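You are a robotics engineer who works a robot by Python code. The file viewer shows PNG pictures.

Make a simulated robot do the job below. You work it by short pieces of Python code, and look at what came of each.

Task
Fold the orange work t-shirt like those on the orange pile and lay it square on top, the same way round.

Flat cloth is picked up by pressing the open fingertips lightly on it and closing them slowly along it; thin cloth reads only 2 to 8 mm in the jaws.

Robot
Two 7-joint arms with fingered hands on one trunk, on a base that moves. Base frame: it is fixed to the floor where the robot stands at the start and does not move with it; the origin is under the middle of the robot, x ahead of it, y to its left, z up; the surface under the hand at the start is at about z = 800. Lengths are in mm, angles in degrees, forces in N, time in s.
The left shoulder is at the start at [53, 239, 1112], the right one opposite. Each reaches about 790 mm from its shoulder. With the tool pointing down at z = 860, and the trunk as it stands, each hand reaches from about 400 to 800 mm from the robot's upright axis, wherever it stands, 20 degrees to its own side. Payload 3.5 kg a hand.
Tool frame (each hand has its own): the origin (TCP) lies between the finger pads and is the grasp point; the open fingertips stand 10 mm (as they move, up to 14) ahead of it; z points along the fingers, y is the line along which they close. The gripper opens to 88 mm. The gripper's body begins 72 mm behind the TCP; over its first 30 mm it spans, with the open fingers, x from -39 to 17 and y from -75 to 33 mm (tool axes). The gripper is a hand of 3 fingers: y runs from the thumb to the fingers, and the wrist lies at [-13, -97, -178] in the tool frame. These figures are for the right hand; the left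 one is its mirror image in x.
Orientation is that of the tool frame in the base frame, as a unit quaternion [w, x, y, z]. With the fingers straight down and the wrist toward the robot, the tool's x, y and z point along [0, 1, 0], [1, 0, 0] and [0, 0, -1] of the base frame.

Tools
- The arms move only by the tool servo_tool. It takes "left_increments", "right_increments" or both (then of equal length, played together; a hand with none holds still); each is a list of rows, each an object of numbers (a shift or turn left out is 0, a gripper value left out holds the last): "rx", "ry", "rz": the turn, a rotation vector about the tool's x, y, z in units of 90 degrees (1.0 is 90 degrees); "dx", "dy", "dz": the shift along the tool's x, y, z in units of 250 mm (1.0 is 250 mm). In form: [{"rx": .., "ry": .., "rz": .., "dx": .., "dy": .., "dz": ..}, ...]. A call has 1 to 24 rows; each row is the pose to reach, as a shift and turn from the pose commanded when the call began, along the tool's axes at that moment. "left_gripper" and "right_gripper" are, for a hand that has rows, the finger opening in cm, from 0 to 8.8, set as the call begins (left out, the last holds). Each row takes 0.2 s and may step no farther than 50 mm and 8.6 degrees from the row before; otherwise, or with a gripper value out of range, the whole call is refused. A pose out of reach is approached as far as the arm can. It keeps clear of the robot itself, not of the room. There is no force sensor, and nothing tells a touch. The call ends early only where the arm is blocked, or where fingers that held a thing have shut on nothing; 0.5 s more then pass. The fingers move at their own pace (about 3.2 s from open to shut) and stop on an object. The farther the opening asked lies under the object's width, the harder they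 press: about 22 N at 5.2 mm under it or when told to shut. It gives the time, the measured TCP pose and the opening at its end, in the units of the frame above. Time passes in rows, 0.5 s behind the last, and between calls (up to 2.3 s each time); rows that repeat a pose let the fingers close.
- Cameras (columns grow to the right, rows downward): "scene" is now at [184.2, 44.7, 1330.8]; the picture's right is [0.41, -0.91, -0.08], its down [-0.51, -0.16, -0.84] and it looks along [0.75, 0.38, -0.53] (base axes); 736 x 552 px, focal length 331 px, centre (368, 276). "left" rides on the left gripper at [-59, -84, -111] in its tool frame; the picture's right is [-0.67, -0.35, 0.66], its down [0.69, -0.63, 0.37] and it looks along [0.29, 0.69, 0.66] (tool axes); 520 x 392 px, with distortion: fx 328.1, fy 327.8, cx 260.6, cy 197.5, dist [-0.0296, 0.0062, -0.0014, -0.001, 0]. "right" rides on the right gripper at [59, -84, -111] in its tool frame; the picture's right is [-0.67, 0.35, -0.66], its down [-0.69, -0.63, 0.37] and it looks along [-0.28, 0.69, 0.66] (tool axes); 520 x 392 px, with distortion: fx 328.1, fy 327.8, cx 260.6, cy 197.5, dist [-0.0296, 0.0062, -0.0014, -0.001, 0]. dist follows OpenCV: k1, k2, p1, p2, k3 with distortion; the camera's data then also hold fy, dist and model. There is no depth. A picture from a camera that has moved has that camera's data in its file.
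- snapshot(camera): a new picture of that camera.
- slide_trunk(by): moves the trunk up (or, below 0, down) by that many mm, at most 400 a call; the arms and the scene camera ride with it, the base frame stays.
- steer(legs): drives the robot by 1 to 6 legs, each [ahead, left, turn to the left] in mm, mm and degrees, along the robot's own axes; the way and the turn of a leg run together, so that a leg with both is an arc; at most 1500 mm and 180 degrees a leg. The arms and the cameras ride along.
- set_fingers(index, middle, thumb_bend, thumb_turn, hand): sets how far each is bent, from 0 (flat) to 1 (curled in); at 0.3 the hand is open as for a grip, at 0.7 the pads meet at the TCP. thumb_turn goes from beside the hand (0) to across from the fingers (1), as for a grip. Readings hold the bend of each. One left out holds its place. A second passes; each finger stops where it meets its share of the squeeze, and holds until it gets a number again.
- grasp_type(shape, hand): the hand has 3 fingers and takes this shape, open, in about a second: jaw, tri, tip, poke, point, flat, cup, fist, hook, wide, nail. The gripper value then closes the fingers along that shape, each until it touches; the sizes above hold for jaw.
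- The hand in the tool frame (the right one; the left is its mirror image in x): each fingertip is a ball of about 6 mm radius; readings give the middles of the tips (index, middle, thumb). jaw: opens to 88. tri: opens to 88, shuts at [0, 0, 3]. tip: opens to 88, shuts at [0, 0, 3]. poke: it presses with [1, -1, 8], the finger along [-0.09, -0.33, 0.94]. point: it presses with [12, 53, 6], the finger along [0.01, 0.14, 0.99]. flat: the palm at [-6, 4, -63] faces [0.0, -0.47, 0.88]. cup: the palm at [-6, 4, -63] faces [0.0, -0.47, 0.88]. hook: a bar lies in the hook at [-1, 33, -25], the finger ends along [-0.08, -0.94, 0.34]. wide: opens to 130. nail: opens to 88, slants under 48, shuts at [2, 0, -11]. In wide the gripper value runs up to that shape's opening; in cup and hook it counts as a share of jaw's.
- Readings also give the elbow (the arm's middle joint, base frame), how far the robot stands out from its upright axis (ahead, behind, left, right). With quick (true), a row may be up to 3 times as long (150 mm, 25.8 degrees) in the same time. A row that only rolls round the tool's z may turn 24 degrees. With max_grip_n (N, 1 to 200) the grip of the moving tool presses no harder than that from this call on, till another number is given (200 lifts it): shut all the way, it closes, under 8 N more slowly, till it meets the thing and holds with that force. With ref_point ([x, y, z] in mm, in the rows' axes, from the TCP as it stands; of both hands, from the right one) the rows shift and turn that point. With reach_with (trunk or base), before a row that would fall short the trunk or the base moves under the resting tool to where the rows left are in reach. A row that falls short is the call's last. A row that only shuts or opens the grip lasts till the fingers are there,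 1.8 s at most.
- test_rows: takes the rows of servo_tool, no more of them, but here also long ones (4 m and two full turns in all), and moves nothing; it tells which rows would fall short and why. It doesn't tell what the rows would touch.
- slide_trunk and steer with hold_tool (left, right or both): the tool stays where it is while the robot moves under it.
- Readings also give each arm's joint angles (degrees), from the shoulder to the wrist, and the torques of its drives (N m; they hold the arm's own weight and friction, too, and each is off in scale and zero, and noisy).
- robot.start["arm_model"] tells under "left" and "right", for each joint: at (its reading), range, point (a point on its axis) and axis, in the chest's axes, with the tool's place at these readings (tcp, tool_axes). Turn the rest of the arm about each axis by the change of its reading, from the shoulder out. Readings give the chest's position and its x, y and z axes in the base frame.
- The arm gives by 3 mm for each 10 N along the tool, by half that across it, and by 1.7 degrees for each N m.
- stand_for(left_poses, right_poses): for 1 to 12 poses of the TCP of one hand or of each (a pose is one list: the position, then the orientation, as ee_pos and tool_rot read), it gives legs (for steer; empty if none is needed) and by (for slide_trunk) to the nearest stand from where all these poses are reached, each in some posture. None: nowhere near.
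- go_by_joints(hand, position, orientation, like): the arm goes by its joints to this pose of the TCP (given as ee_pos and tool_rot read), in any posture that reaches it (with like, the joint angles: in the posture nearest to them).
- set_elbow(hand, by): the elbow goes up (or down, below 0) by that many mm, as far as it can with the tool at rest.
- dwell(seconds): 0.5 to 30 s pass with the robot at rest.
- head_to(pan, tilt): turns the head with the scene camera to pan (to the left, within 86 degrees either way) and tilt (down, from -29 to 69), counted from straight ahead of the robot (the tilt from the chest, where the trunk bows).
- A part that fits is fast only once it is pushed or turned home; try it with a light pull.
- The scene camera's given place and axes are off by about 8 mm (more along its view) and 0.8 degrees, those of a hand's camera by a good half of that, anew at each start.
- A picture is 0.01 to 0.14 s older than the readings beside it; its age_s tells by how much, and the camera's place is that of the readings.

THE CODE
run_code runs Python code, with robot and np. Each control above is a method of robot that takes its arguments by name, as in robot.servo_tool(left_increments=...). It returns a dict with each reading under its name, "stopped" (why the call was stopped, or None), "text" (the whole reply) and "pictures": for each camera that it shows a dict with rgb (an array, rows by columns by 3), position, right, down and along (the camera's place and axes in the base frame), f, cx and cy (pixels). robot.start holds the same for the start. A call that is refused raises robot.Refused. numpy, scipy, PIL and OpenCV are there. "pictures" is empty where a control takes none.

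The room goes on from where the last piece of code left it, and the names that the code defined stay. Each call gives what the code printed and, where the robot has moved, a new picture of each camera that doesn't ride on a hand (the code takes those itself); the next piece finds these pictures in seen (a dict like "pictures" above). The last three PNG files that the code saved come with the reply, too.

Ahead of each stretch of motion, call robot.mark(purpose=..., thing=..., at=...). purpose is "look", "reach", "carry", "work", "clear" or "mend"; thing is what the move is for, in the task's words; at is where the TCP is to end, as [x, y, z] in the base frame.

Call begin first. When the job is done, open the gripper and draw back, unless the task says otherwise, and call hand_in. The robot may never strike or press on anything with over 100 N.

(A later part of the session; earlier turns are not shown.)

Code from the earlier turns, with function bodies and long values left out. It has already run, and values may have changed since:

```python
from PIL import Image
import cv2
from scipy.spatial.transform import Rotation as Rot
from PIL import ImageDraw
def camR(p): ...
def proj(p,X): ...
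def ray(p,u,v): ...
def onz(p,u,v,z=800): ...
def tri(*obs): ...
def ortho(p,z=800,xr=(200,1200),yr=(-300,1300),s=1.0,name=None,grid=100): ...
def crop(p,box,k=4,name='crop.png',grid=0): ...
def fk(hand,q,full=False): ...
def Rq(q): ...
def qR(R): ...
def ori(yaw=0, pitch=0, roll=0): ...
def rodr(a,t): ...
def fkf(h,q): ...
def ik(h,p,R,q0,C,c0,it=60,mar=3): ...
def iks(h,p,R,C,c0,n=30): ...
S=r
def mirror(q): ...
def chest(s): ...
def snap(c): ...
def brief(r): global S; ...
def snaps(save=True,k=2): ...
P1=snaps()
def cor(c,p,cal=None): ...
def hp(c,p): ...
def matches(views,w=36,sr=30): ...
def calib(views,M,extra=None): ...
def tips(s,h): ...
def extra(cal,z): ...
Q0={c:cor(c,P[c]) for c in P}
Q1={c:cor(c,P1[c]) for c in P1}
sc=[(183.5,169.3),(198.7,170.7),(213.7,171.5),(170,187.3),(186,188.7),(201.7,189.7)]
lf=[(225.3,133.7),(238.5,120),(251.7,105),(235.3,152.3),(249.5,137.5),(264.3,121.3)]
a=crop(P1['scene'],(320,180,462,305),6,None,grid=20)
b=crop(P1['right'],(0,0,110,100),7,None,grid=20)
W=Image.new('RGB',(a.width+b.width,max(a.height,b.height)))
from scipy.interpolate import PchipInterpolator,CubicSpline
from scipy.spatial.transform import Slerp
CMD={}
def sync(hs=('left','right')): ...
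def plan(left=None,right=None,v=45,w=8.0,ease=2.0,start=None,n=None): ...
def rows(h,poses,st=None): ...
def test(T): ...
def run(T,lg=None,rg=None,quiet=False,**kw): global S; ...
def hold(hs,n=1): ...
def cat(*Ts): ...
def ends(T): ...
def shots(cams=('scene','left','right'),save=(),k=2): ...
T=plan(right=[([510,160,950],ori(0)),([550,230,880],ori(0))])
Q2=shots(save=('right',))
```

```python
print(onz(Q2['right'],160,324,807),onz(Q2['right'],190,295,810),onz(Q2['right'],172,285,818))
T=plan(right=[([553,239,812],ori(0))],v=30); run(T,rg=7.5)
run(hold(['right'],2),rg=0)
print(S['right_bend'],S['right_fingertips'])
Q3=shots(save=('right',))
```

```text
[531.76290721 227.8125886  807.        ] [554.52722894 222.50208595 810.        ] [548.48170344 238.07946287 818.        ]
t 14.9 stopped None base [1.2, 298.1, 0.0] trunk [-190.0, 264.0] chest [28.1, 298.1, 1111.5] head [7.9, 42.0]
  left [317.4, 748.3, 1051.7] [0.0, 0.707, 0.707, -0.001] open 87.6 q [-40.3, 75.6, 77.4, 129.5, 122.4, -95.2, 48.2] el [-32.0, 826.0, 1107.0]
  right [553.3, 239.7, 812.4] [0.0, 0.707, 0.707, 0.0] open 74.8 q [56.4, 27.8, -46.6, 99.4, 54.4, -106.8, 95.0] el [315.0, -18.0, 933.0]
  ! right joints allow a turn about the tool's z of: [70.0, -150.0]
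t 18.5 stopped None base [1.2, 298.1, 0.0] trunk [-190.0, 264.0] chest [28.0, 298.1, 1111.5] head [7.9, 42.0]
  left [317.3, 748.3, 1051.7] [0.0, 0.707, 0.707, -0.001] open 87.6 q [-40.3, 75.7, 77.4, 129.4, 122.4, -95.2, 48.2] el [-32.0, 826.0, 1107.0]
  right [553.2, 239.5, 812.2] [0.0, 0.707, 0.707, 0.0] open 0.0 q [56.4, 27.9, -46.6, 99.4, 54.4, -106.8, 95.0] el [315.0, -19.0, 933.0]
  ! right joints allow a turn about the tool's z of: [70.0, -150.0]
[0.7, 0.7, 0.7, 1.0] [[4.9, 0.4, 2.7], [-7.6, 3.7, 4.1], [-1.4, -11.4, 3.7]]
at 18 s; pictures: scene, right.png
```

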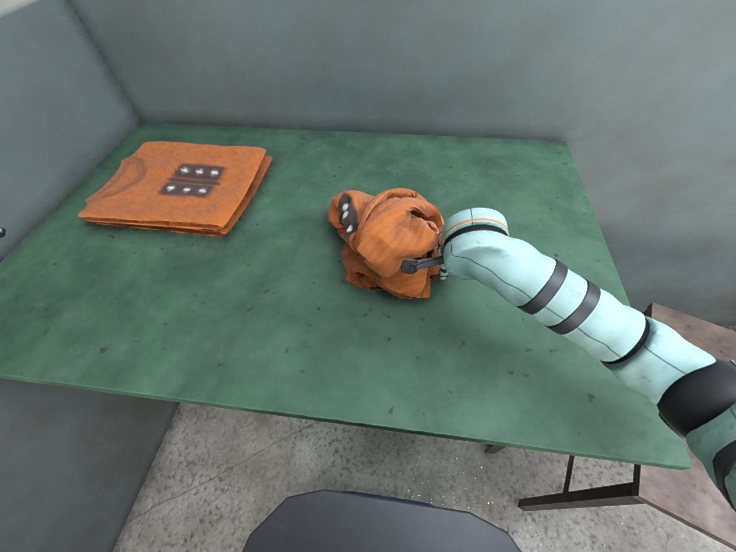

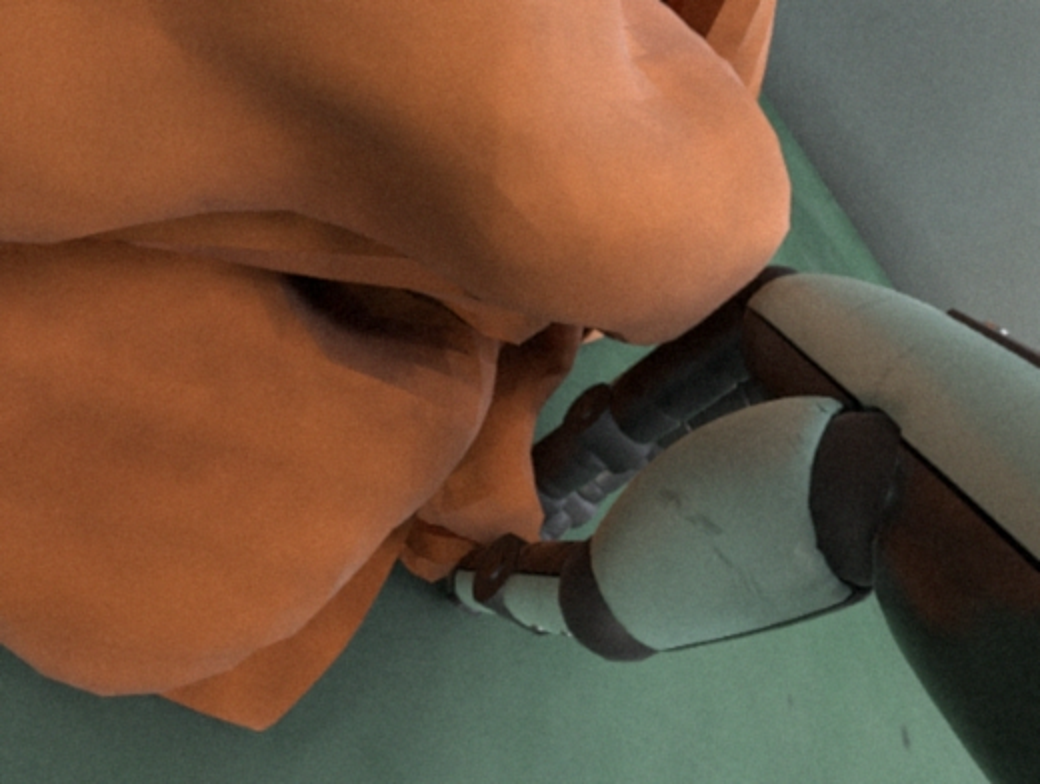

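```python
robot.mark(purpose='work',thing='lift the orange t-shirt to let it unravel',at=[553,200,1000])
T=plan(right=[[553,215,880],[553,200,1000]],v=40); run(T)
print(S['right_bend'],S['right_fingertips'])
Q3=shots(save=('right',))
```

```text
t 20.2 stopped None base [1.2, 298.1, 0.0] trunk [-190.0, 264.0] chest [28.2, 298.0, 1111.5] head [7.9, 42.0]
  left [317.4, 748.4, 1051.6] [0.0, 0.707, 0.707, -0.001] open 87.6 q [-40.3, 75.6, 77.4, 129.4, 122.4, -95.2, 48.1] el [-32.0, 826.0, 1106.0]
  right [553.6, 200.4, 1000.3] [0.0, 0.707, 0.707, 0.0] open 0.0 q [73.1, 37.0, -34.0, 107.5, 92.1, -135.8, 108.6] el [359.0, -40.0, 1031.0]
  ! right joints allow a turn about the tool's z of: [90.0, -130.0]
[0.7, 0.7, 0.7, 1.0] [[4.9, 0.4, 2.7], [-7.8, 4.6, 4.3], [-1.7, -11.4, 3.8]]
at 20 s; pictures: scene, right.png
```

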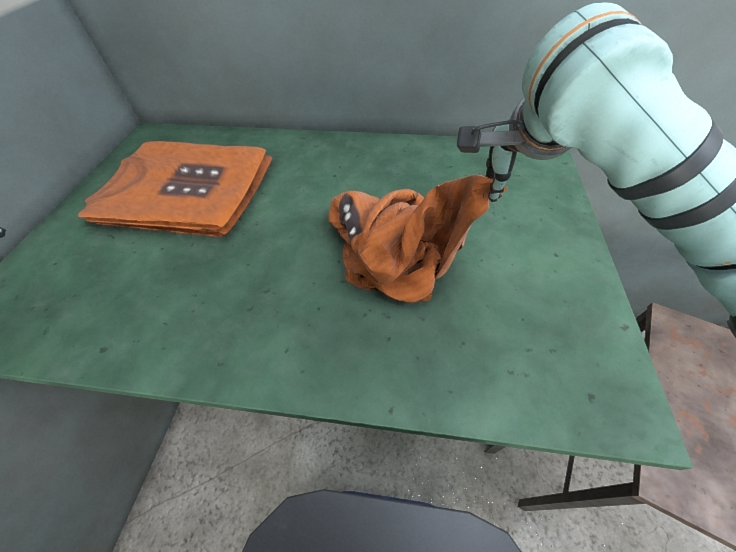

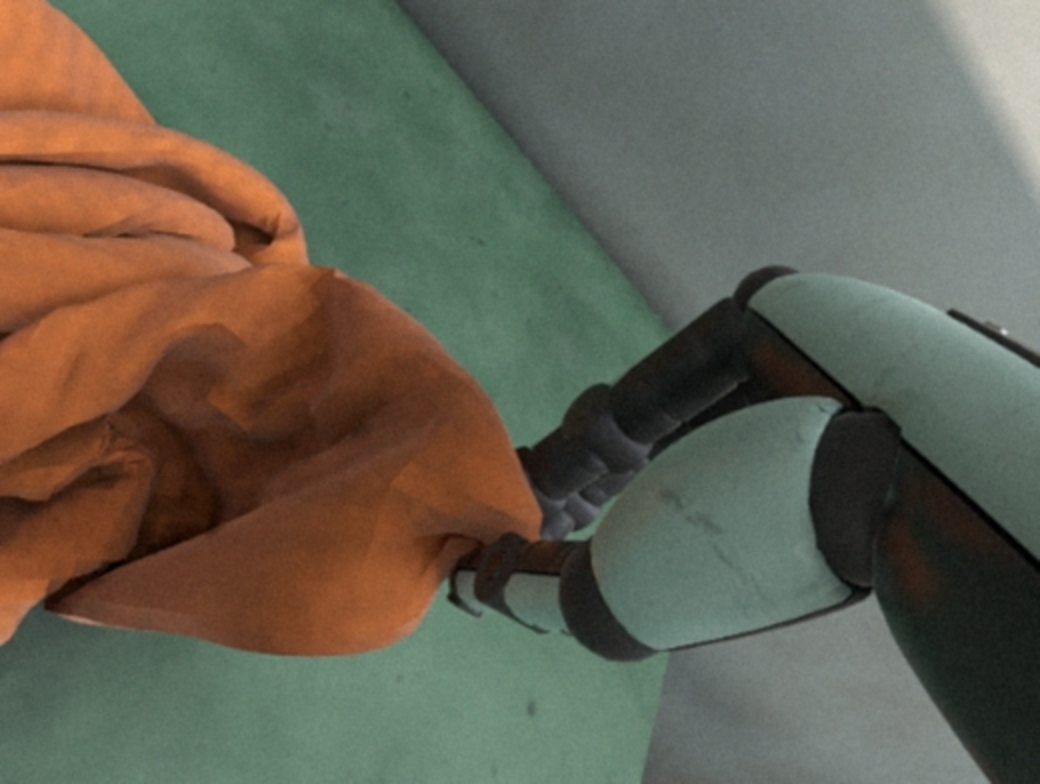

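```python
T=plan(right=[([560,230,1250],ori(15,30)),([560,270,1480],ori(30,65))]); r=test(T)
```

```text
13 rows: every row is in reach
right fingertips at the last pose, as now bent (base frame): [[560.0, 276.0, 1480.0], [569.0, 266.0, 1483.0], [558.0, 268.0, 1469.0]]
at 21 s; pictures: scene
```

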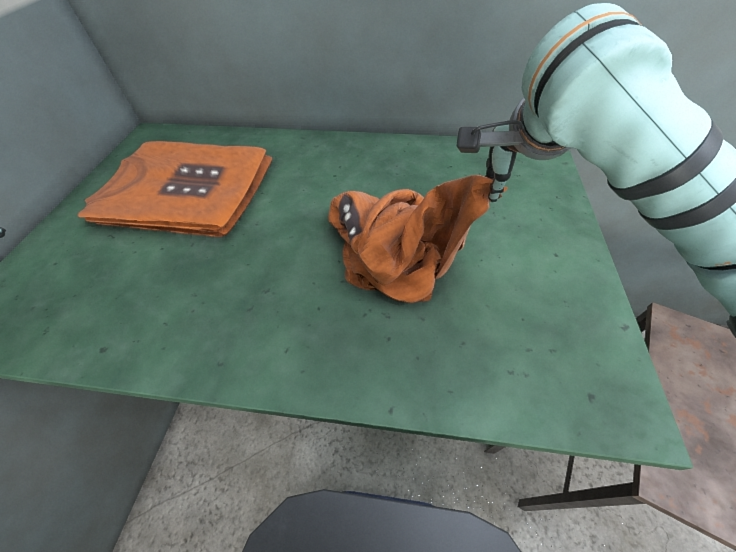

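```python
robot.mark(purpose='work',thing='lift the orange t-shirt to let it unravel',at=[560,270,1720])
if run(T,quiet=True):
    r=robot.slide_trunk(by=240); brief(r); sync()
    r=robot.head_to(pan=0,tilt=25); S=r
Q4=shots(save=('scene','left'))
print(S['chest axes'],Q4['scene']['position'])
```

```text
t 28.1 stopped None base [1.2, 298.1, 0.0] trunk [-430.0, 24.0] chest [-26.9, 298.5, 1354.3] head [7.9, 42.0]
  left [317.7, 748.9, 1290.8] [0.002, 0.707, 0.708, -0.001] open 87.6 q [-38.9, 86.7, 59.2, 122.5, 115.1, -87.3, 47.5] el [-43.0, 835.0, 1376.0]
  right [560.6, 270.8, 1719.1] [0.27, 0.419, 0.731, 0.465] open 0.0 q [97.7, 27.9, -12.5, 76.6, 54.8, -68.6, 40.2] el [322.0, 36.0, 1456.0]
[[1.0, 0.0013, -0.004], [-0.0013, 1.0, -0.0014], [0.004, 0.0014, 1.0]] [  96.93776536  299.50867234 1589.29548247]
at 30 s; pictures: scene, scene.png, left.png
```

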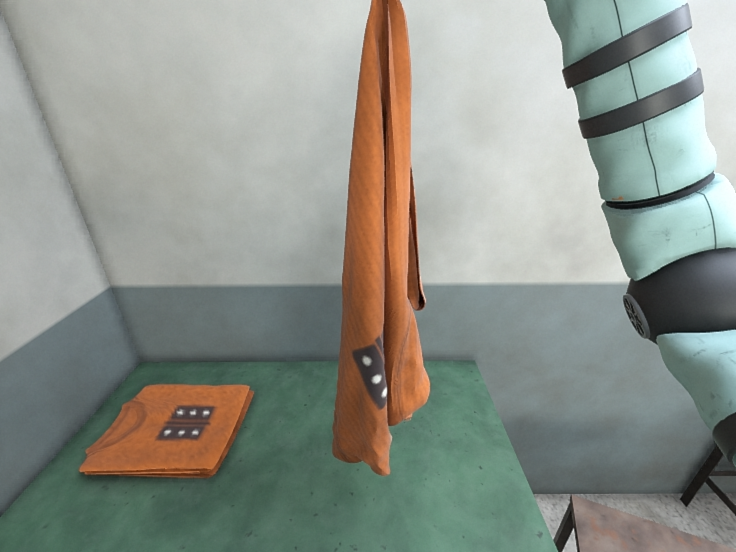

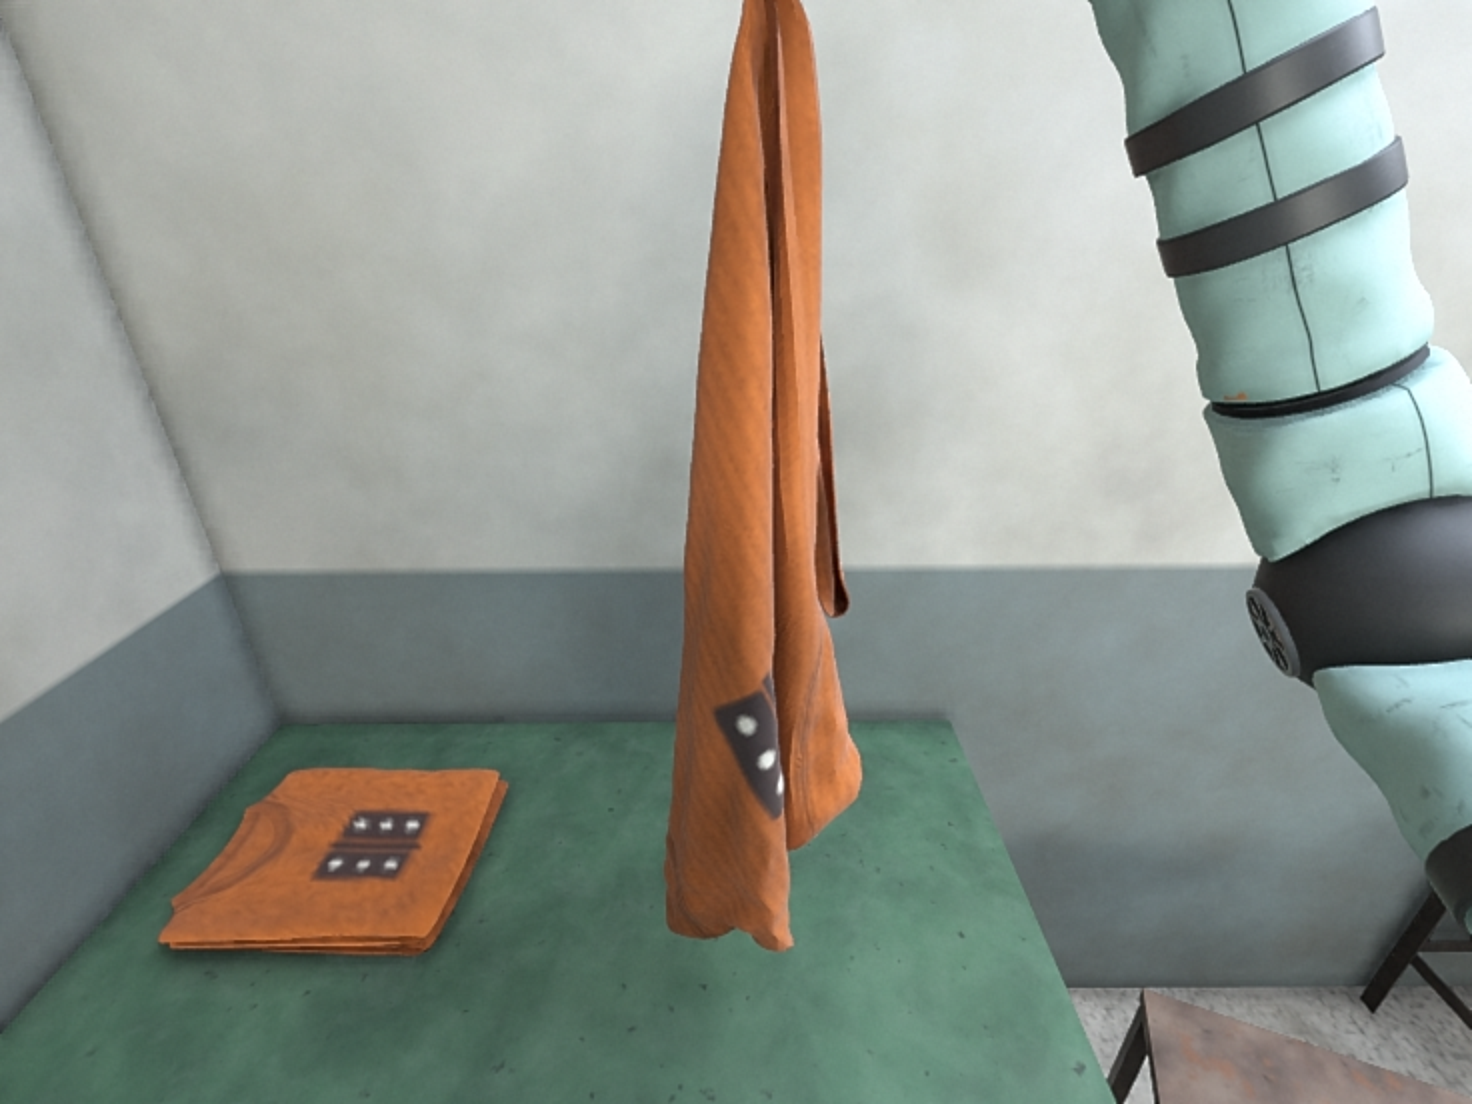

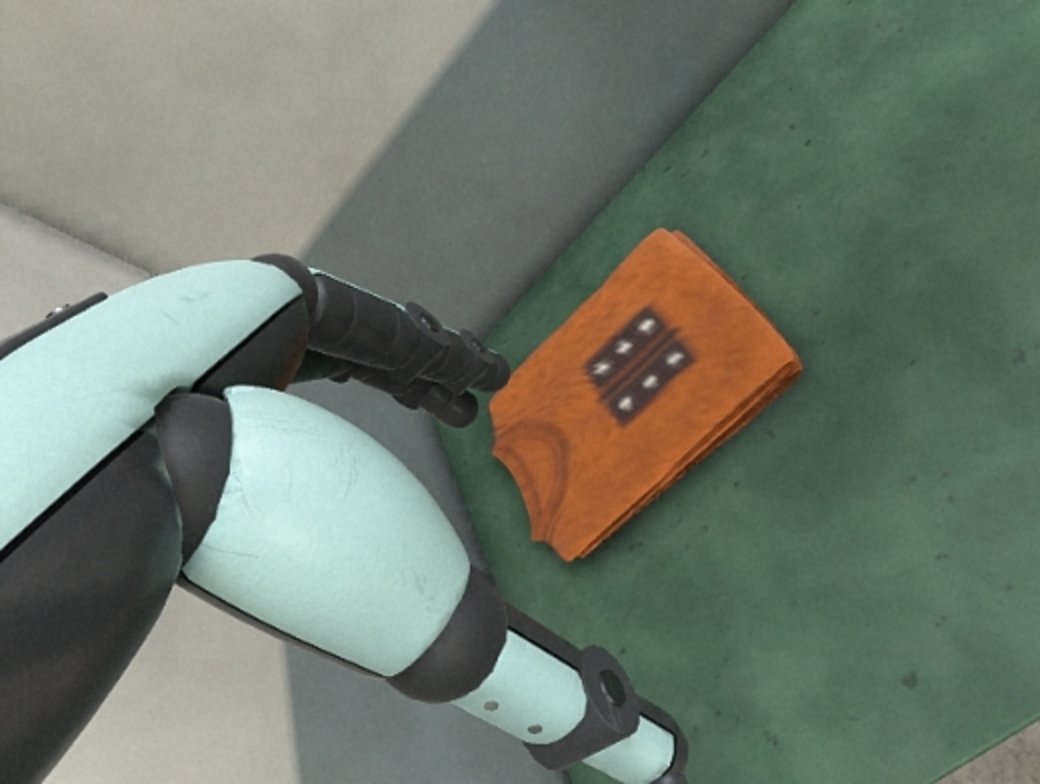

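```python
def enh(im,a=2.0,sig=12):
    x=np.array(im).astype(np.float32); L=x.mean(2,keepdims=True); b=cv2.GaussianBlur(L,(0,0),sig)[...,None]
    return Image.fromarray(np.clip(x*(1+a*(L-b)/(b+10)),0,255).astype(np.uint8))
def side(ims,name='c.png'):
    W=Image.new('RGB',(sum(i.width for i in ims),max(i.height for i in ims)));x=0
    for i in ims: W.paste(i,(x,0));x+=i.width
    W.save(name)
side([enh(crop(Q4['scene'],(325,0,445,250),4.5,None,grid=20),1.5),enh(crop(Q4['scene'],(325,240,445,490),4.5,None,grid=20),1.5)])
Image.fromarray(Q4['right']['rgb']).resize((1040,784),Image.BICUBIC).save('right.png')
def onx(p,u,v,x):
    d=ray(p,u,v); o=np.array(p['position']); return o+d*(x-o[0])/d[0]
for uv in [(420,308),(388,474),(345,460),(428,390),(400,424),(370,375)]: print(uv,onx(Q4['scene'],*uv,560).round(),onx(Q4['scene'],*uv,640).round())
```

```text
(420, 308) [ 560.  216. 1302.] [ 640.  201. 1252.]
(388, 474) [560. 259. 872.] [640. 252. 748.]
(345, 460) [560. 353. 921.] [640. 362. 805.]
(428, 390) [ 560.  189. 1121.] [ 640.  170. 1040.]
(400, 424) [ 560.  238. 1030.] [640. 228. 934.]
(370, 375) [ 560.  298. 1159.] [ 640.  298. 1085.]
at 30 s; pictures: c.png, right.png
```

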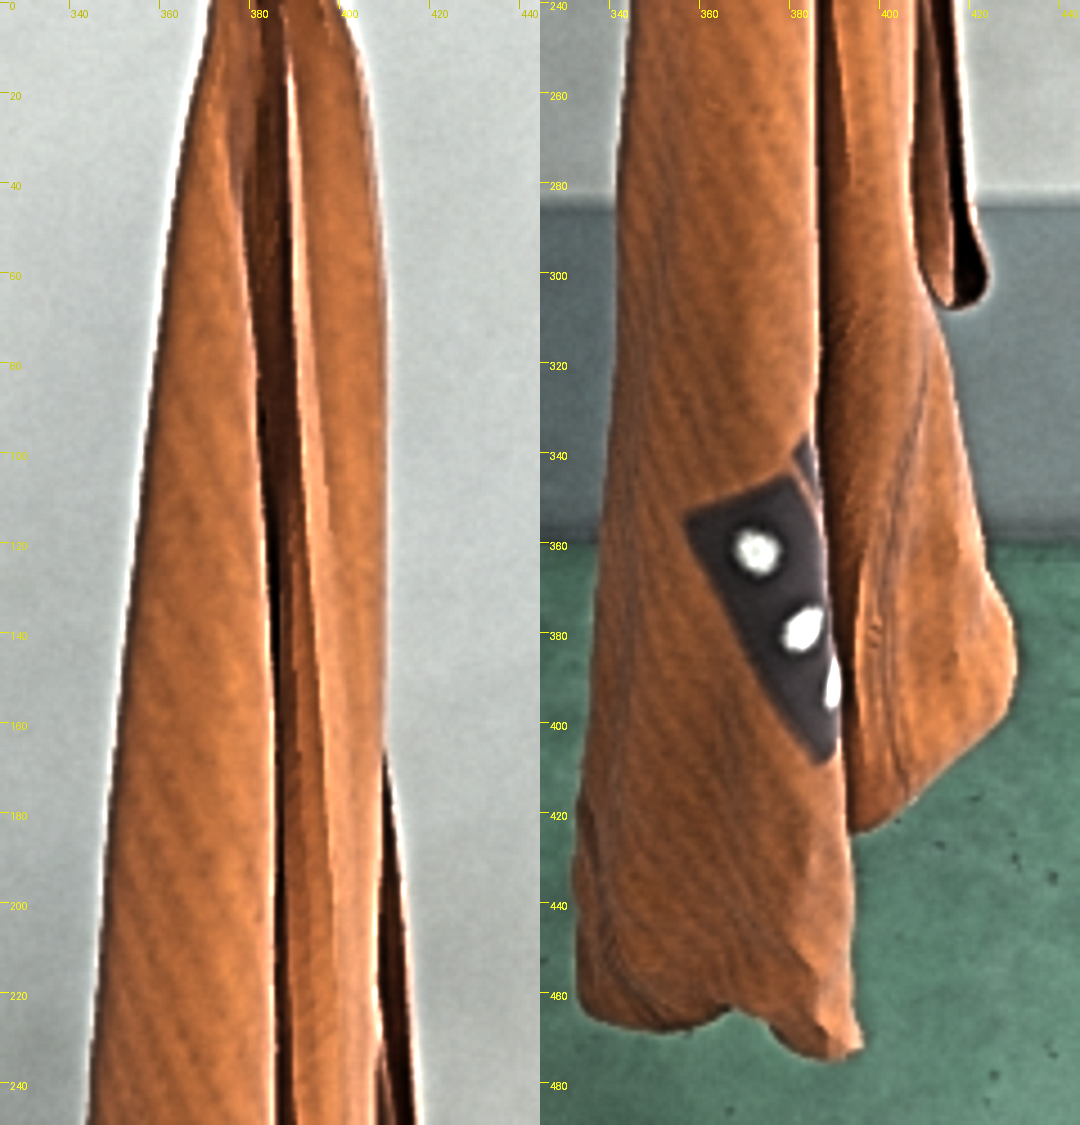

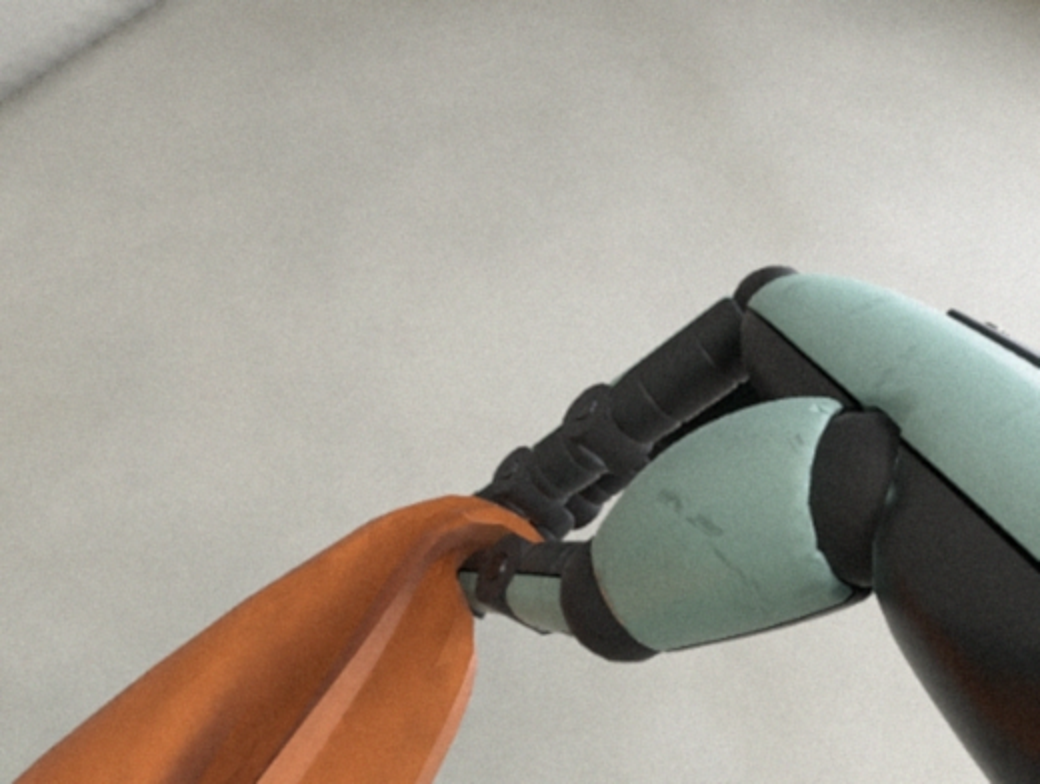

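```python
def zy(z,y):
    z=np.array(z,float);z/=np.linalg.norm(z);y=np.array(y,float);y-=z*(y@z);y/=np.linalg.norm(y);return np.array([np.cross(y,z),y,z]).T
RL=zy([0,-1,-0.15],[1,0,0])
T=plan(left=[([480,560,1090],RL)],right=[([530,270,1840],ori(35,80))]); r=test(T)
```

```text
13 rows: every row is in reach
left fingertips at the last pose, as now bent (base frame): [[527.0, 556.0, 1096.0], [528.0, 557.0, 1082.0], [428.0, 558.0, 1092.0]]
right fingertips at the last pose, as now bent (base frame): [[529.0, 275.0, 1842.0], [539.0, 265.0, 1845.0], [531.0, 268.0, 1830.0]]
at 31 s; pictures: scene
```

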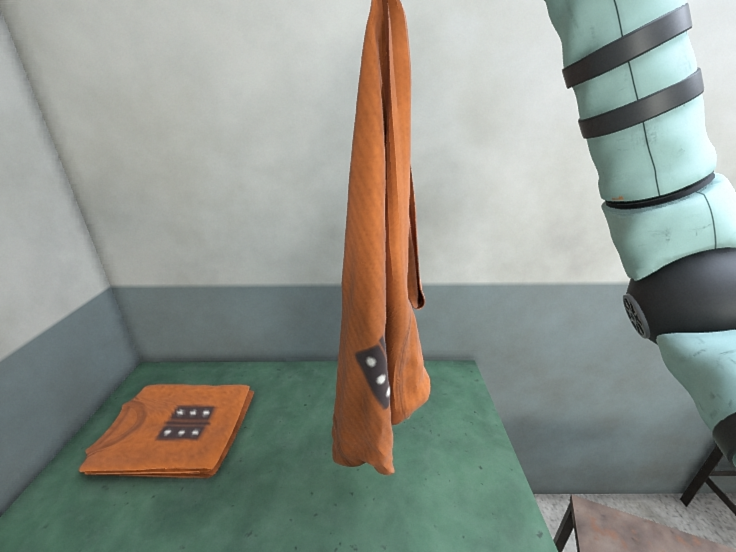

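```python
robot.mark(purpose='reach',thing='shoulder of the orange t-shirt',at=[480,560,1090])
run(T)
Q5=shots(save=('scene','left'))
```

```text
t 34.6 stopped None base [1.2, 298.1, 0.0] trunk [-430.0, 24.0] chest [-26.3, 298.0, 1356.0] head [0.0, 25.1]
  left [477.6, 559.6, 1091.9] [0.459, 0.537, 0.535, -0.463] open 87.6 q [11.2, 43.4, -10.3, 80.7, 143.4, -56.9, 11.7] el [94.0, 737.0, 1145.0]
  right [529.9, 268.6, 1841.6] [0.297, 0.358, 0.676, 0.571] open 0.0 q [109.5, 27.3, -9.3, 62.5, 52.3, -51.5, 30.2] el [301.0, 56.0, 1516.0]
  ! left joints allow a turn about the tool's z of: [60.0, -120.0]
  ! right joints allow a turn about the tool's z of: [80.0, -50.0]
at 35 s; pictures: scene, scene.png, left.png
```

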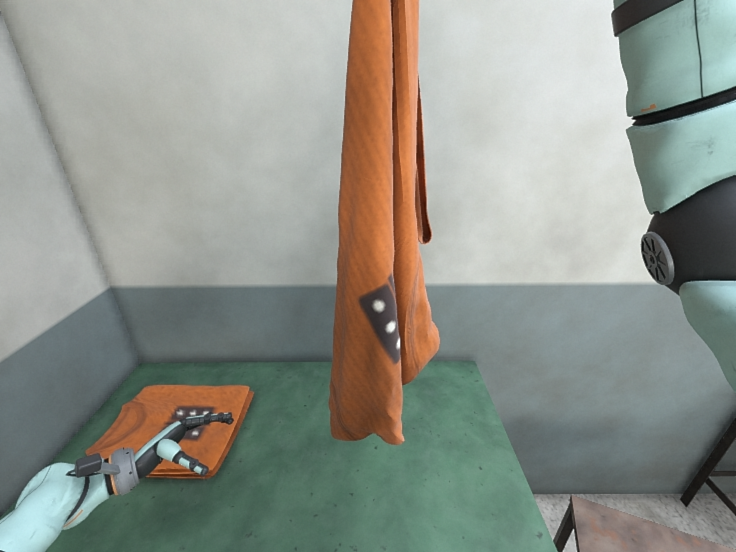

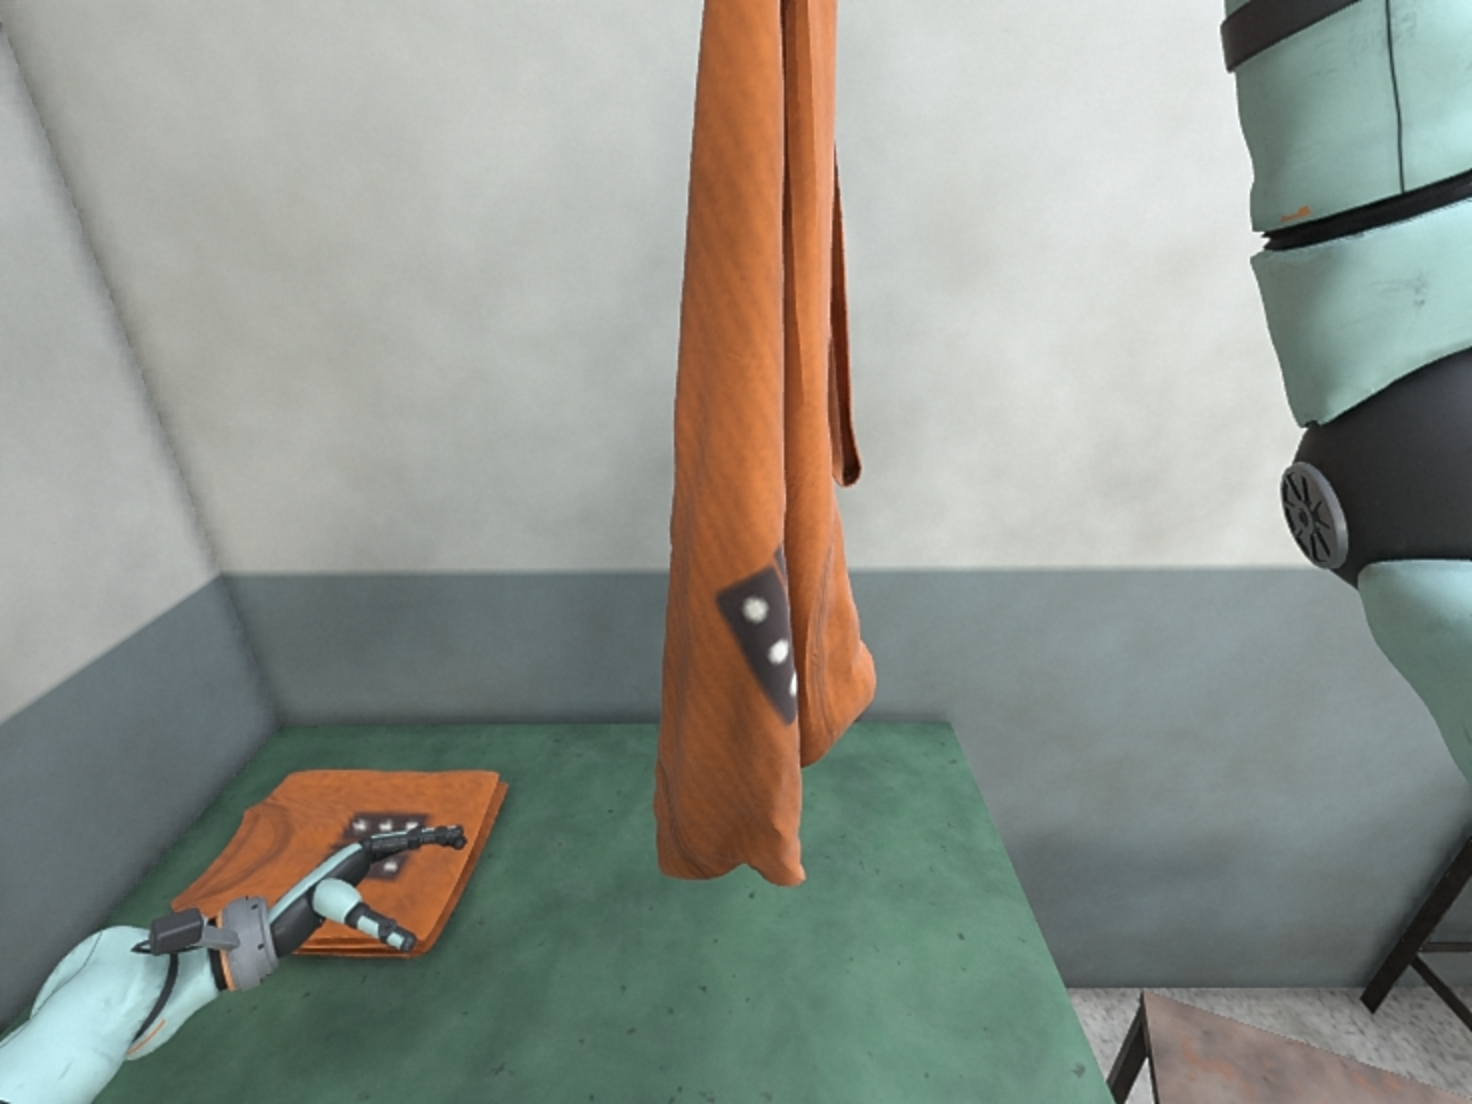

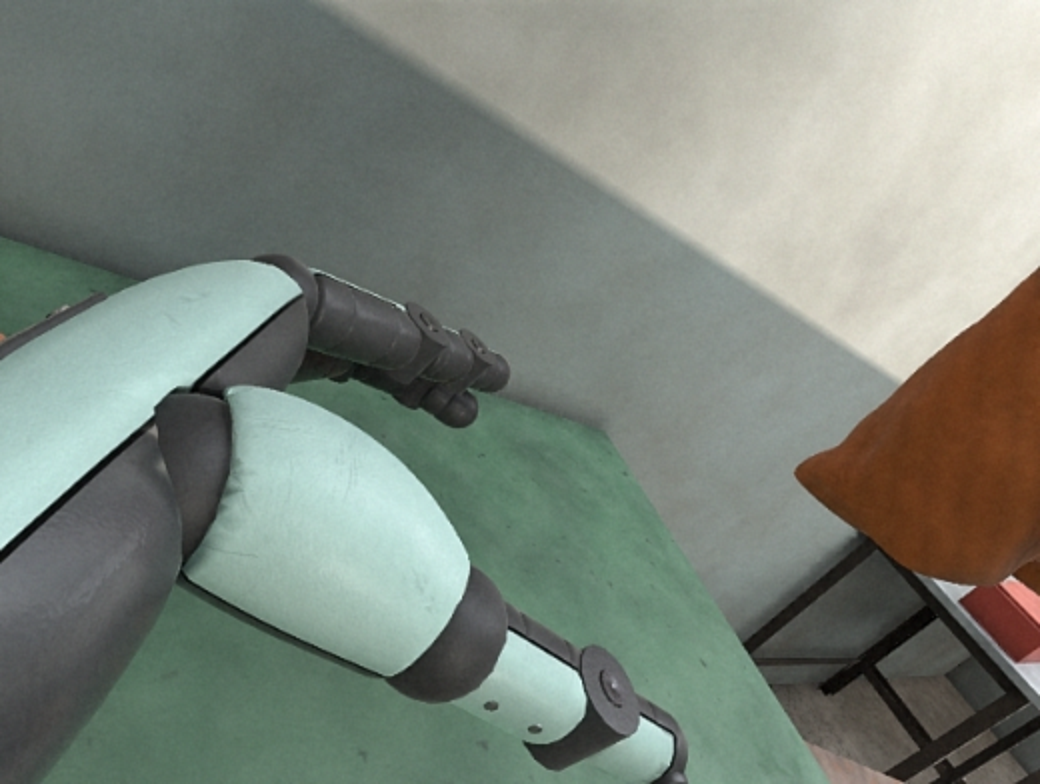

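```python
def epi(pa,uv,pb,box,k,name=None,ds=range(200,600,25),im=None):
    im=im or crop(pb,box,k,None,grid=20); d=ImageDraw.Draw(im)
    for s_ in ds:
        X=pa['position']+ray(pa,*uv)*s_; u,v=(proj(pb,X)-box[:2]+.5)*k
        if np.isfinite(u): d.ellipse([u-2,v-2,u+2,v+2],fill=(0,255,255)); d.text((u+4,v-4),str(s_),fill=(0,255,255))
    if name: im.save(name)
    return im
box=(300,300,450,470)
im=enh(crop(Q5['scene'],box,6,None,grid=20),1.5)
im=epi(Q5['left'],(397.5,236),Q5['scene'],box,6,im=im); im=epi(Q5['left'],(488,292),Q5['scene'],box,6,im=im)
side([im,enh(crop(Q5['left'],(390,130,520,320),5.5,None,grid=20),2.5)])
for s_ in range(300,500,25): print(s_,(Q5['left']['position']+ray(Q5['left'],397.5,236)*s_).round(),(Q5['left']['position']+ray(Q5['left'],488,292)*s_).round())
```

```text
300 [ 527.  394. 1101.] [ 459.  367. 1118.]
325 [ 538.  372. 1095.] [ 465.  343. 1113.]
350 [ 548.  350. 1090.] [ 470.  319. 1109.]
375 [ 559.  328. 1084.] [ 475.  295. 1105.]
400 [ 570.  306. 1079.] [ 480.  270. 1101.]
425 [ 580.  284. 1073.] [ 485.  246. 1097.]
450 [ 591.  262. 1067.] [ 490.  222. 1092.]
475 [ 602.  240. 1062.] [ 495.  198. 1088.]
at 35 s; pictures: c.png
```

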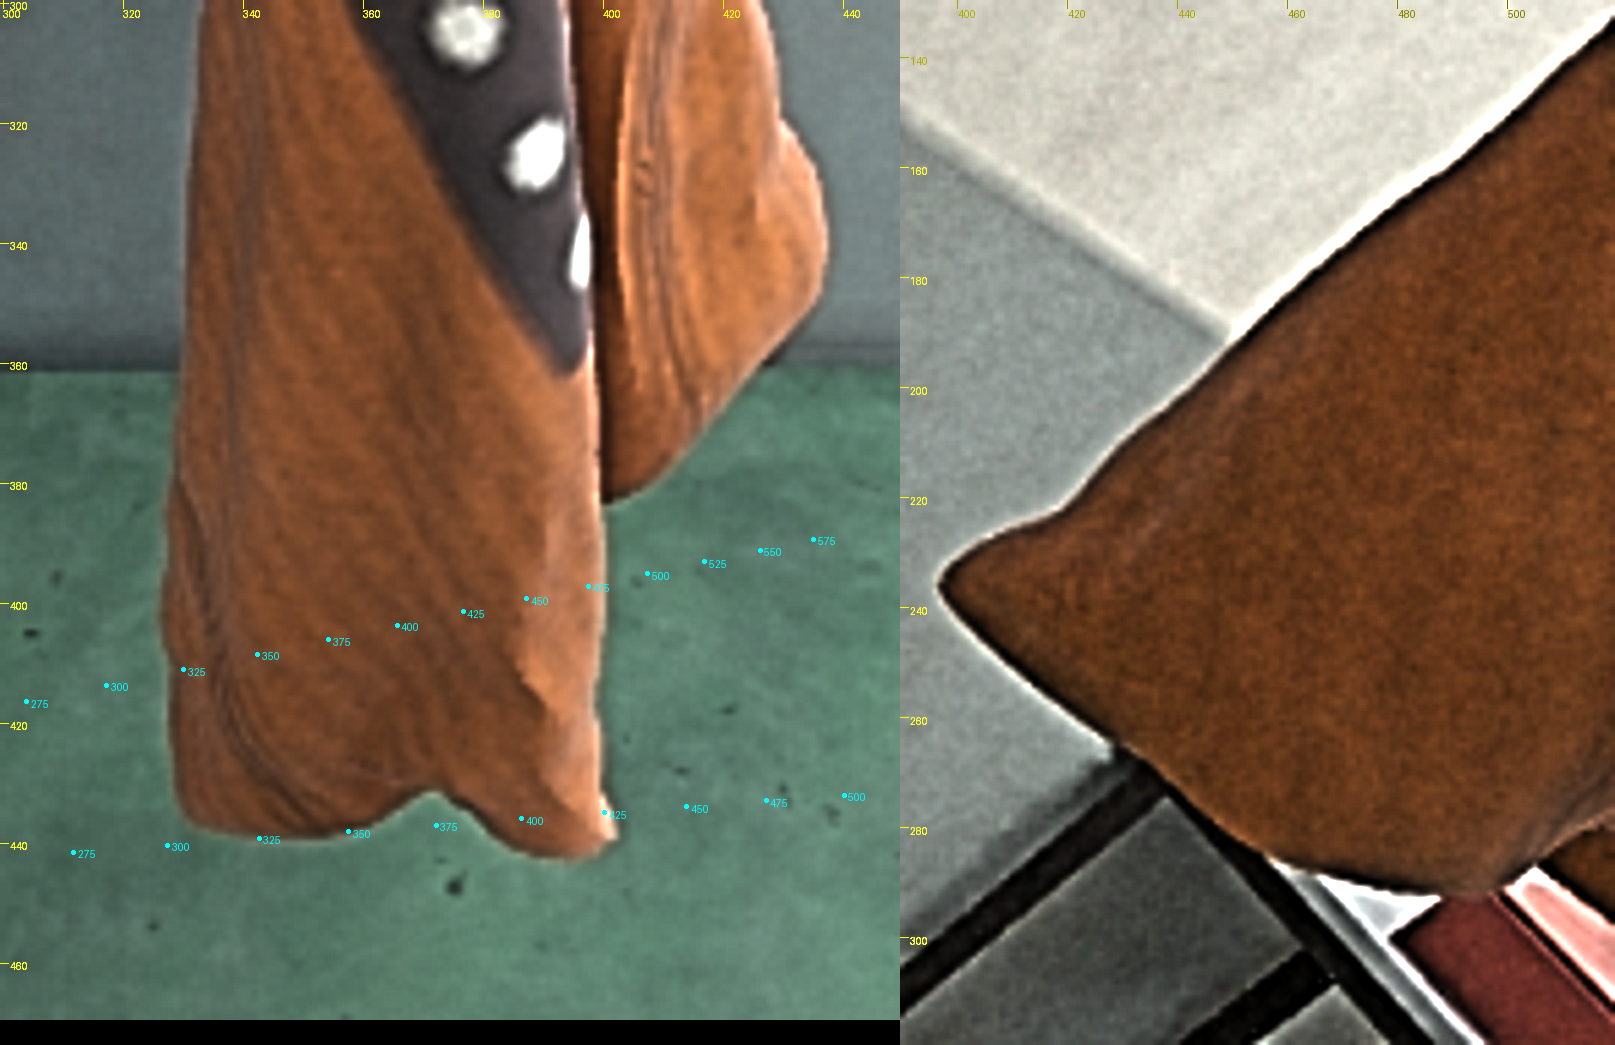

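```python
Q4s=dict(Q4['scene']); Q4s['position']=Q4['scene']['position']+np.array([529.9,268.6,1841.6])-[560.6,270.8,1719.1]
G=np.array([529.9,268.6,1841.6])
for n,a,b in [('loop',(418,308),(425,243)),('dot1',(372.5,362),(377.5,304)),('dot2',(383,379),(389,325.5)),('shB',(356,467),(352,438)),('neck',(395,472),(402,439)),('shA',(406,417),(416,372)),('slA',(430,387),(437,341))]:
    X,e=tri((Q4s,*a),(Q5['scene'],*b)); print(n,X.round(),np.round(e,1),np.linalg.norm(X-G).round())
X,e=tri((Q5['scene'],352,438),(Q5['left'],497,290));print(X,e,np.linalg.norm(X-G))
side([enh(crop(Q5['scene'],(325,0,445,250),4.5,None,grid=20),1.5),enh(crop(Q5['right'],(0,200,330,392),3.5,None,grid=20),2)])
```

```text
loop [ 514.  221. 1434.] [1.9 1.9] 411.0
dot1 [ 455.  290. 1376.] [2.1 2.1] 472.0
dot2 [ 450.  275. 1347.] [1.5 1.5] 501.0
shB [ 458.  325. 1125.] [2.2 2.2] 722.0
neck [ 407.  255. 1189.] [1. 1.] 665.0
shA [ 430.  239. 1287.] [1.4 1.4] 564.0
slA [ 495.  195. 1286.] [2.9 2.9] 561.0
[ 464.68133997  327.55345378 1116.795839  ] [0.45260270281307885, 0.45260270281309567] 730.1164668257375
at 35 s; pictures: c.png
```

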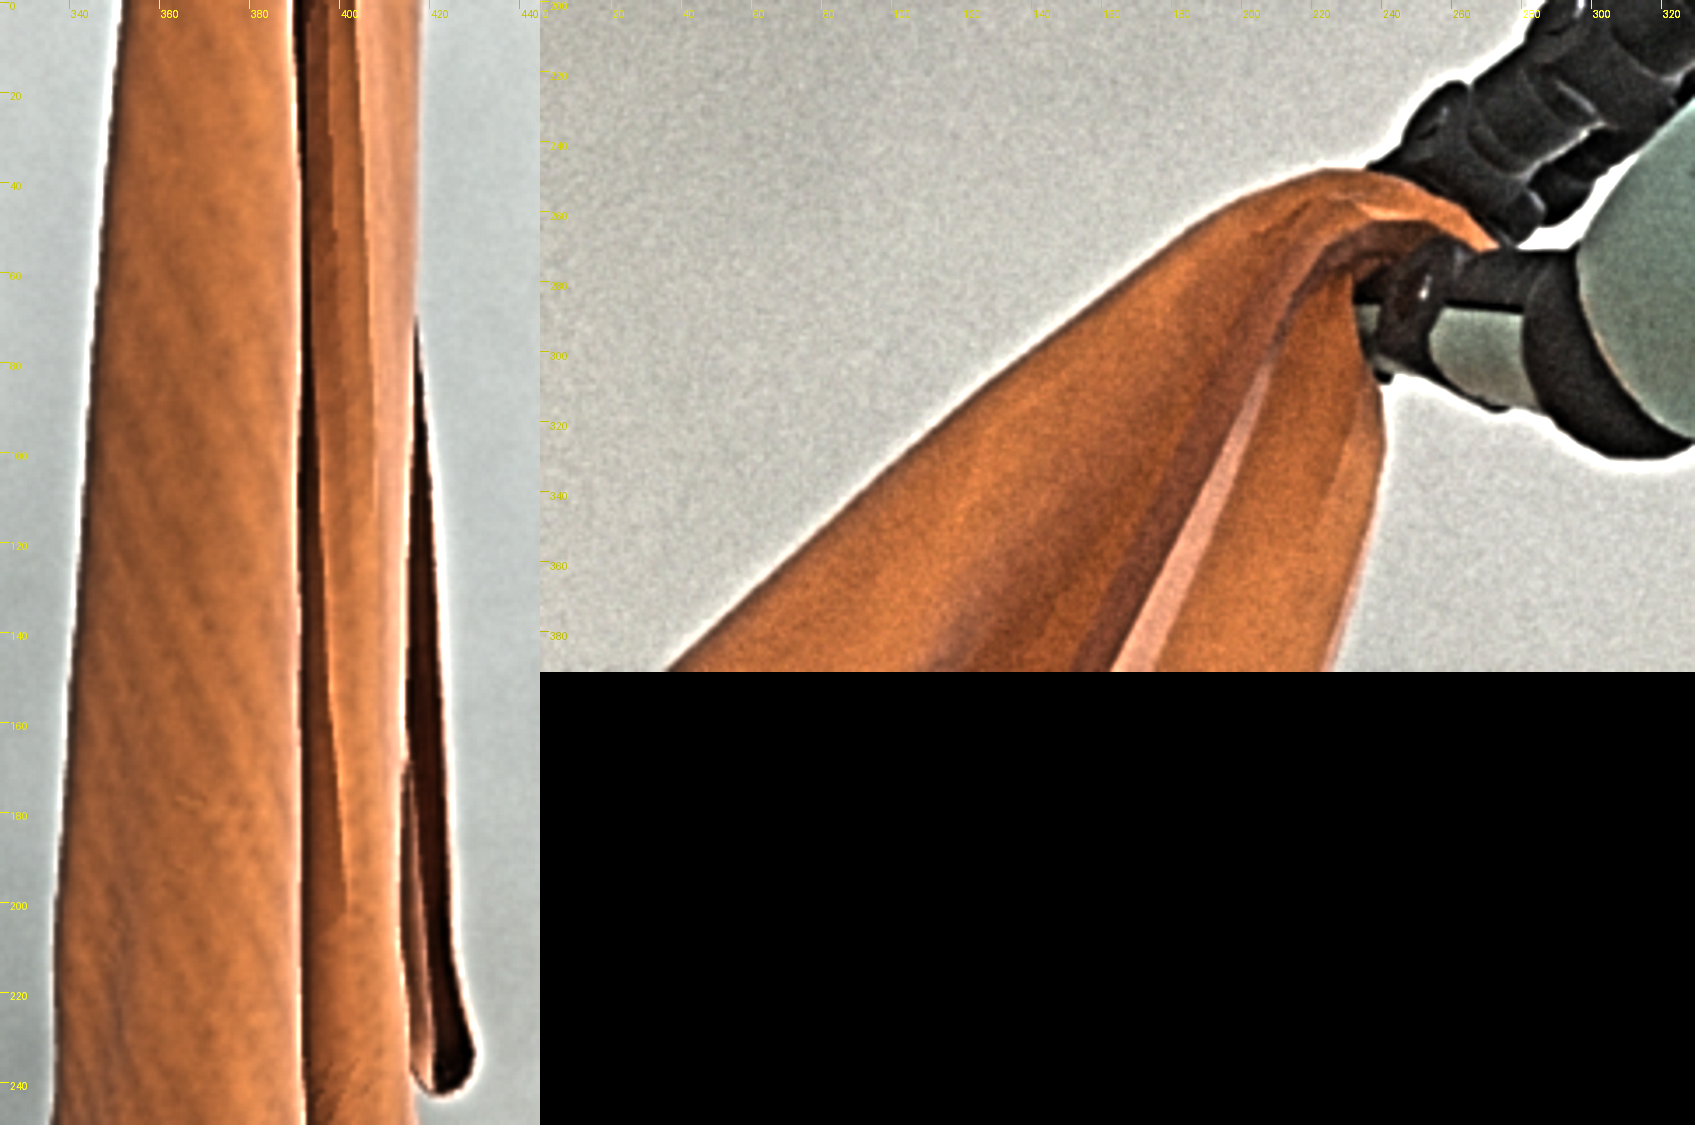

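```python
def ony(p,u,v,y):
    d=ray(p,u,v); o=np.array(p['position']); return o+d*(y-o[1])/d[1]
print([onx(Q5['scene'],328,430,x).round() for x in (470,490,510)])
print([ony(Q5['left'],*uv,362).round() for uv in [(480,291),(460,286),(430,267),(397.5,236)]])
RG=zy([0.5,-0.87,0.0],[0.87,0.5,0])
tgt=np.array([492,345,1128.])
T=plan(left=[(tgt-85*RG[:,2],RG)]); test(T); run(T)
Q6=shots(save=('left',)); crop(Q6['scene'],(200,300,460,500),5,'c.png',grid=20)
```

```text
[array([ 470.,  366., 1129.]), array([ 490.,  370., 1104.]), array([ 510.,  374., 1079.])]
[array([ 464.,  362., 1113.]), array([ 476.,  362., 1104.]), array([ 502.,  362., 1096.]), array([ 542.,  362., 1093.])]
6 rows: every row is in reach
left fingertips at the last pose, as now bent (base frame): [[491.0, 440.0, 1134.0], [492.0, 440.0, 1120.0], [404.0, 392.0, 1129.0]]
t 37.2 stopped None base [1.1, 298.1, 0.0] trunk [-430.0, 24.0] chest [-27.1, 297.6, 1356.5] head [0.0, 25.1]
  left [446.9, 417.2, 1129.9] [0.609, 0.354, 0.615, -0.354] open 87.6 q [13.7, 49.0, -47.6, 118.4, 118.5, 37.9, -5.5] el [96.0, 747.0, 1156.0]
  right [528.6, 268.0, 1841.2] [0.297, 0.358, 0.676, 0.571] open 0.0 q [109.2, 27.3, -9.2, 62.9, 52.2, -51.7, 30.5] el [301.0, 55.0, 1516.0]
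  ! left joints allow a turn about the tool's z of: [300.0, -40.0]
at 38 s; pictures: scene, left.png, c.png
```

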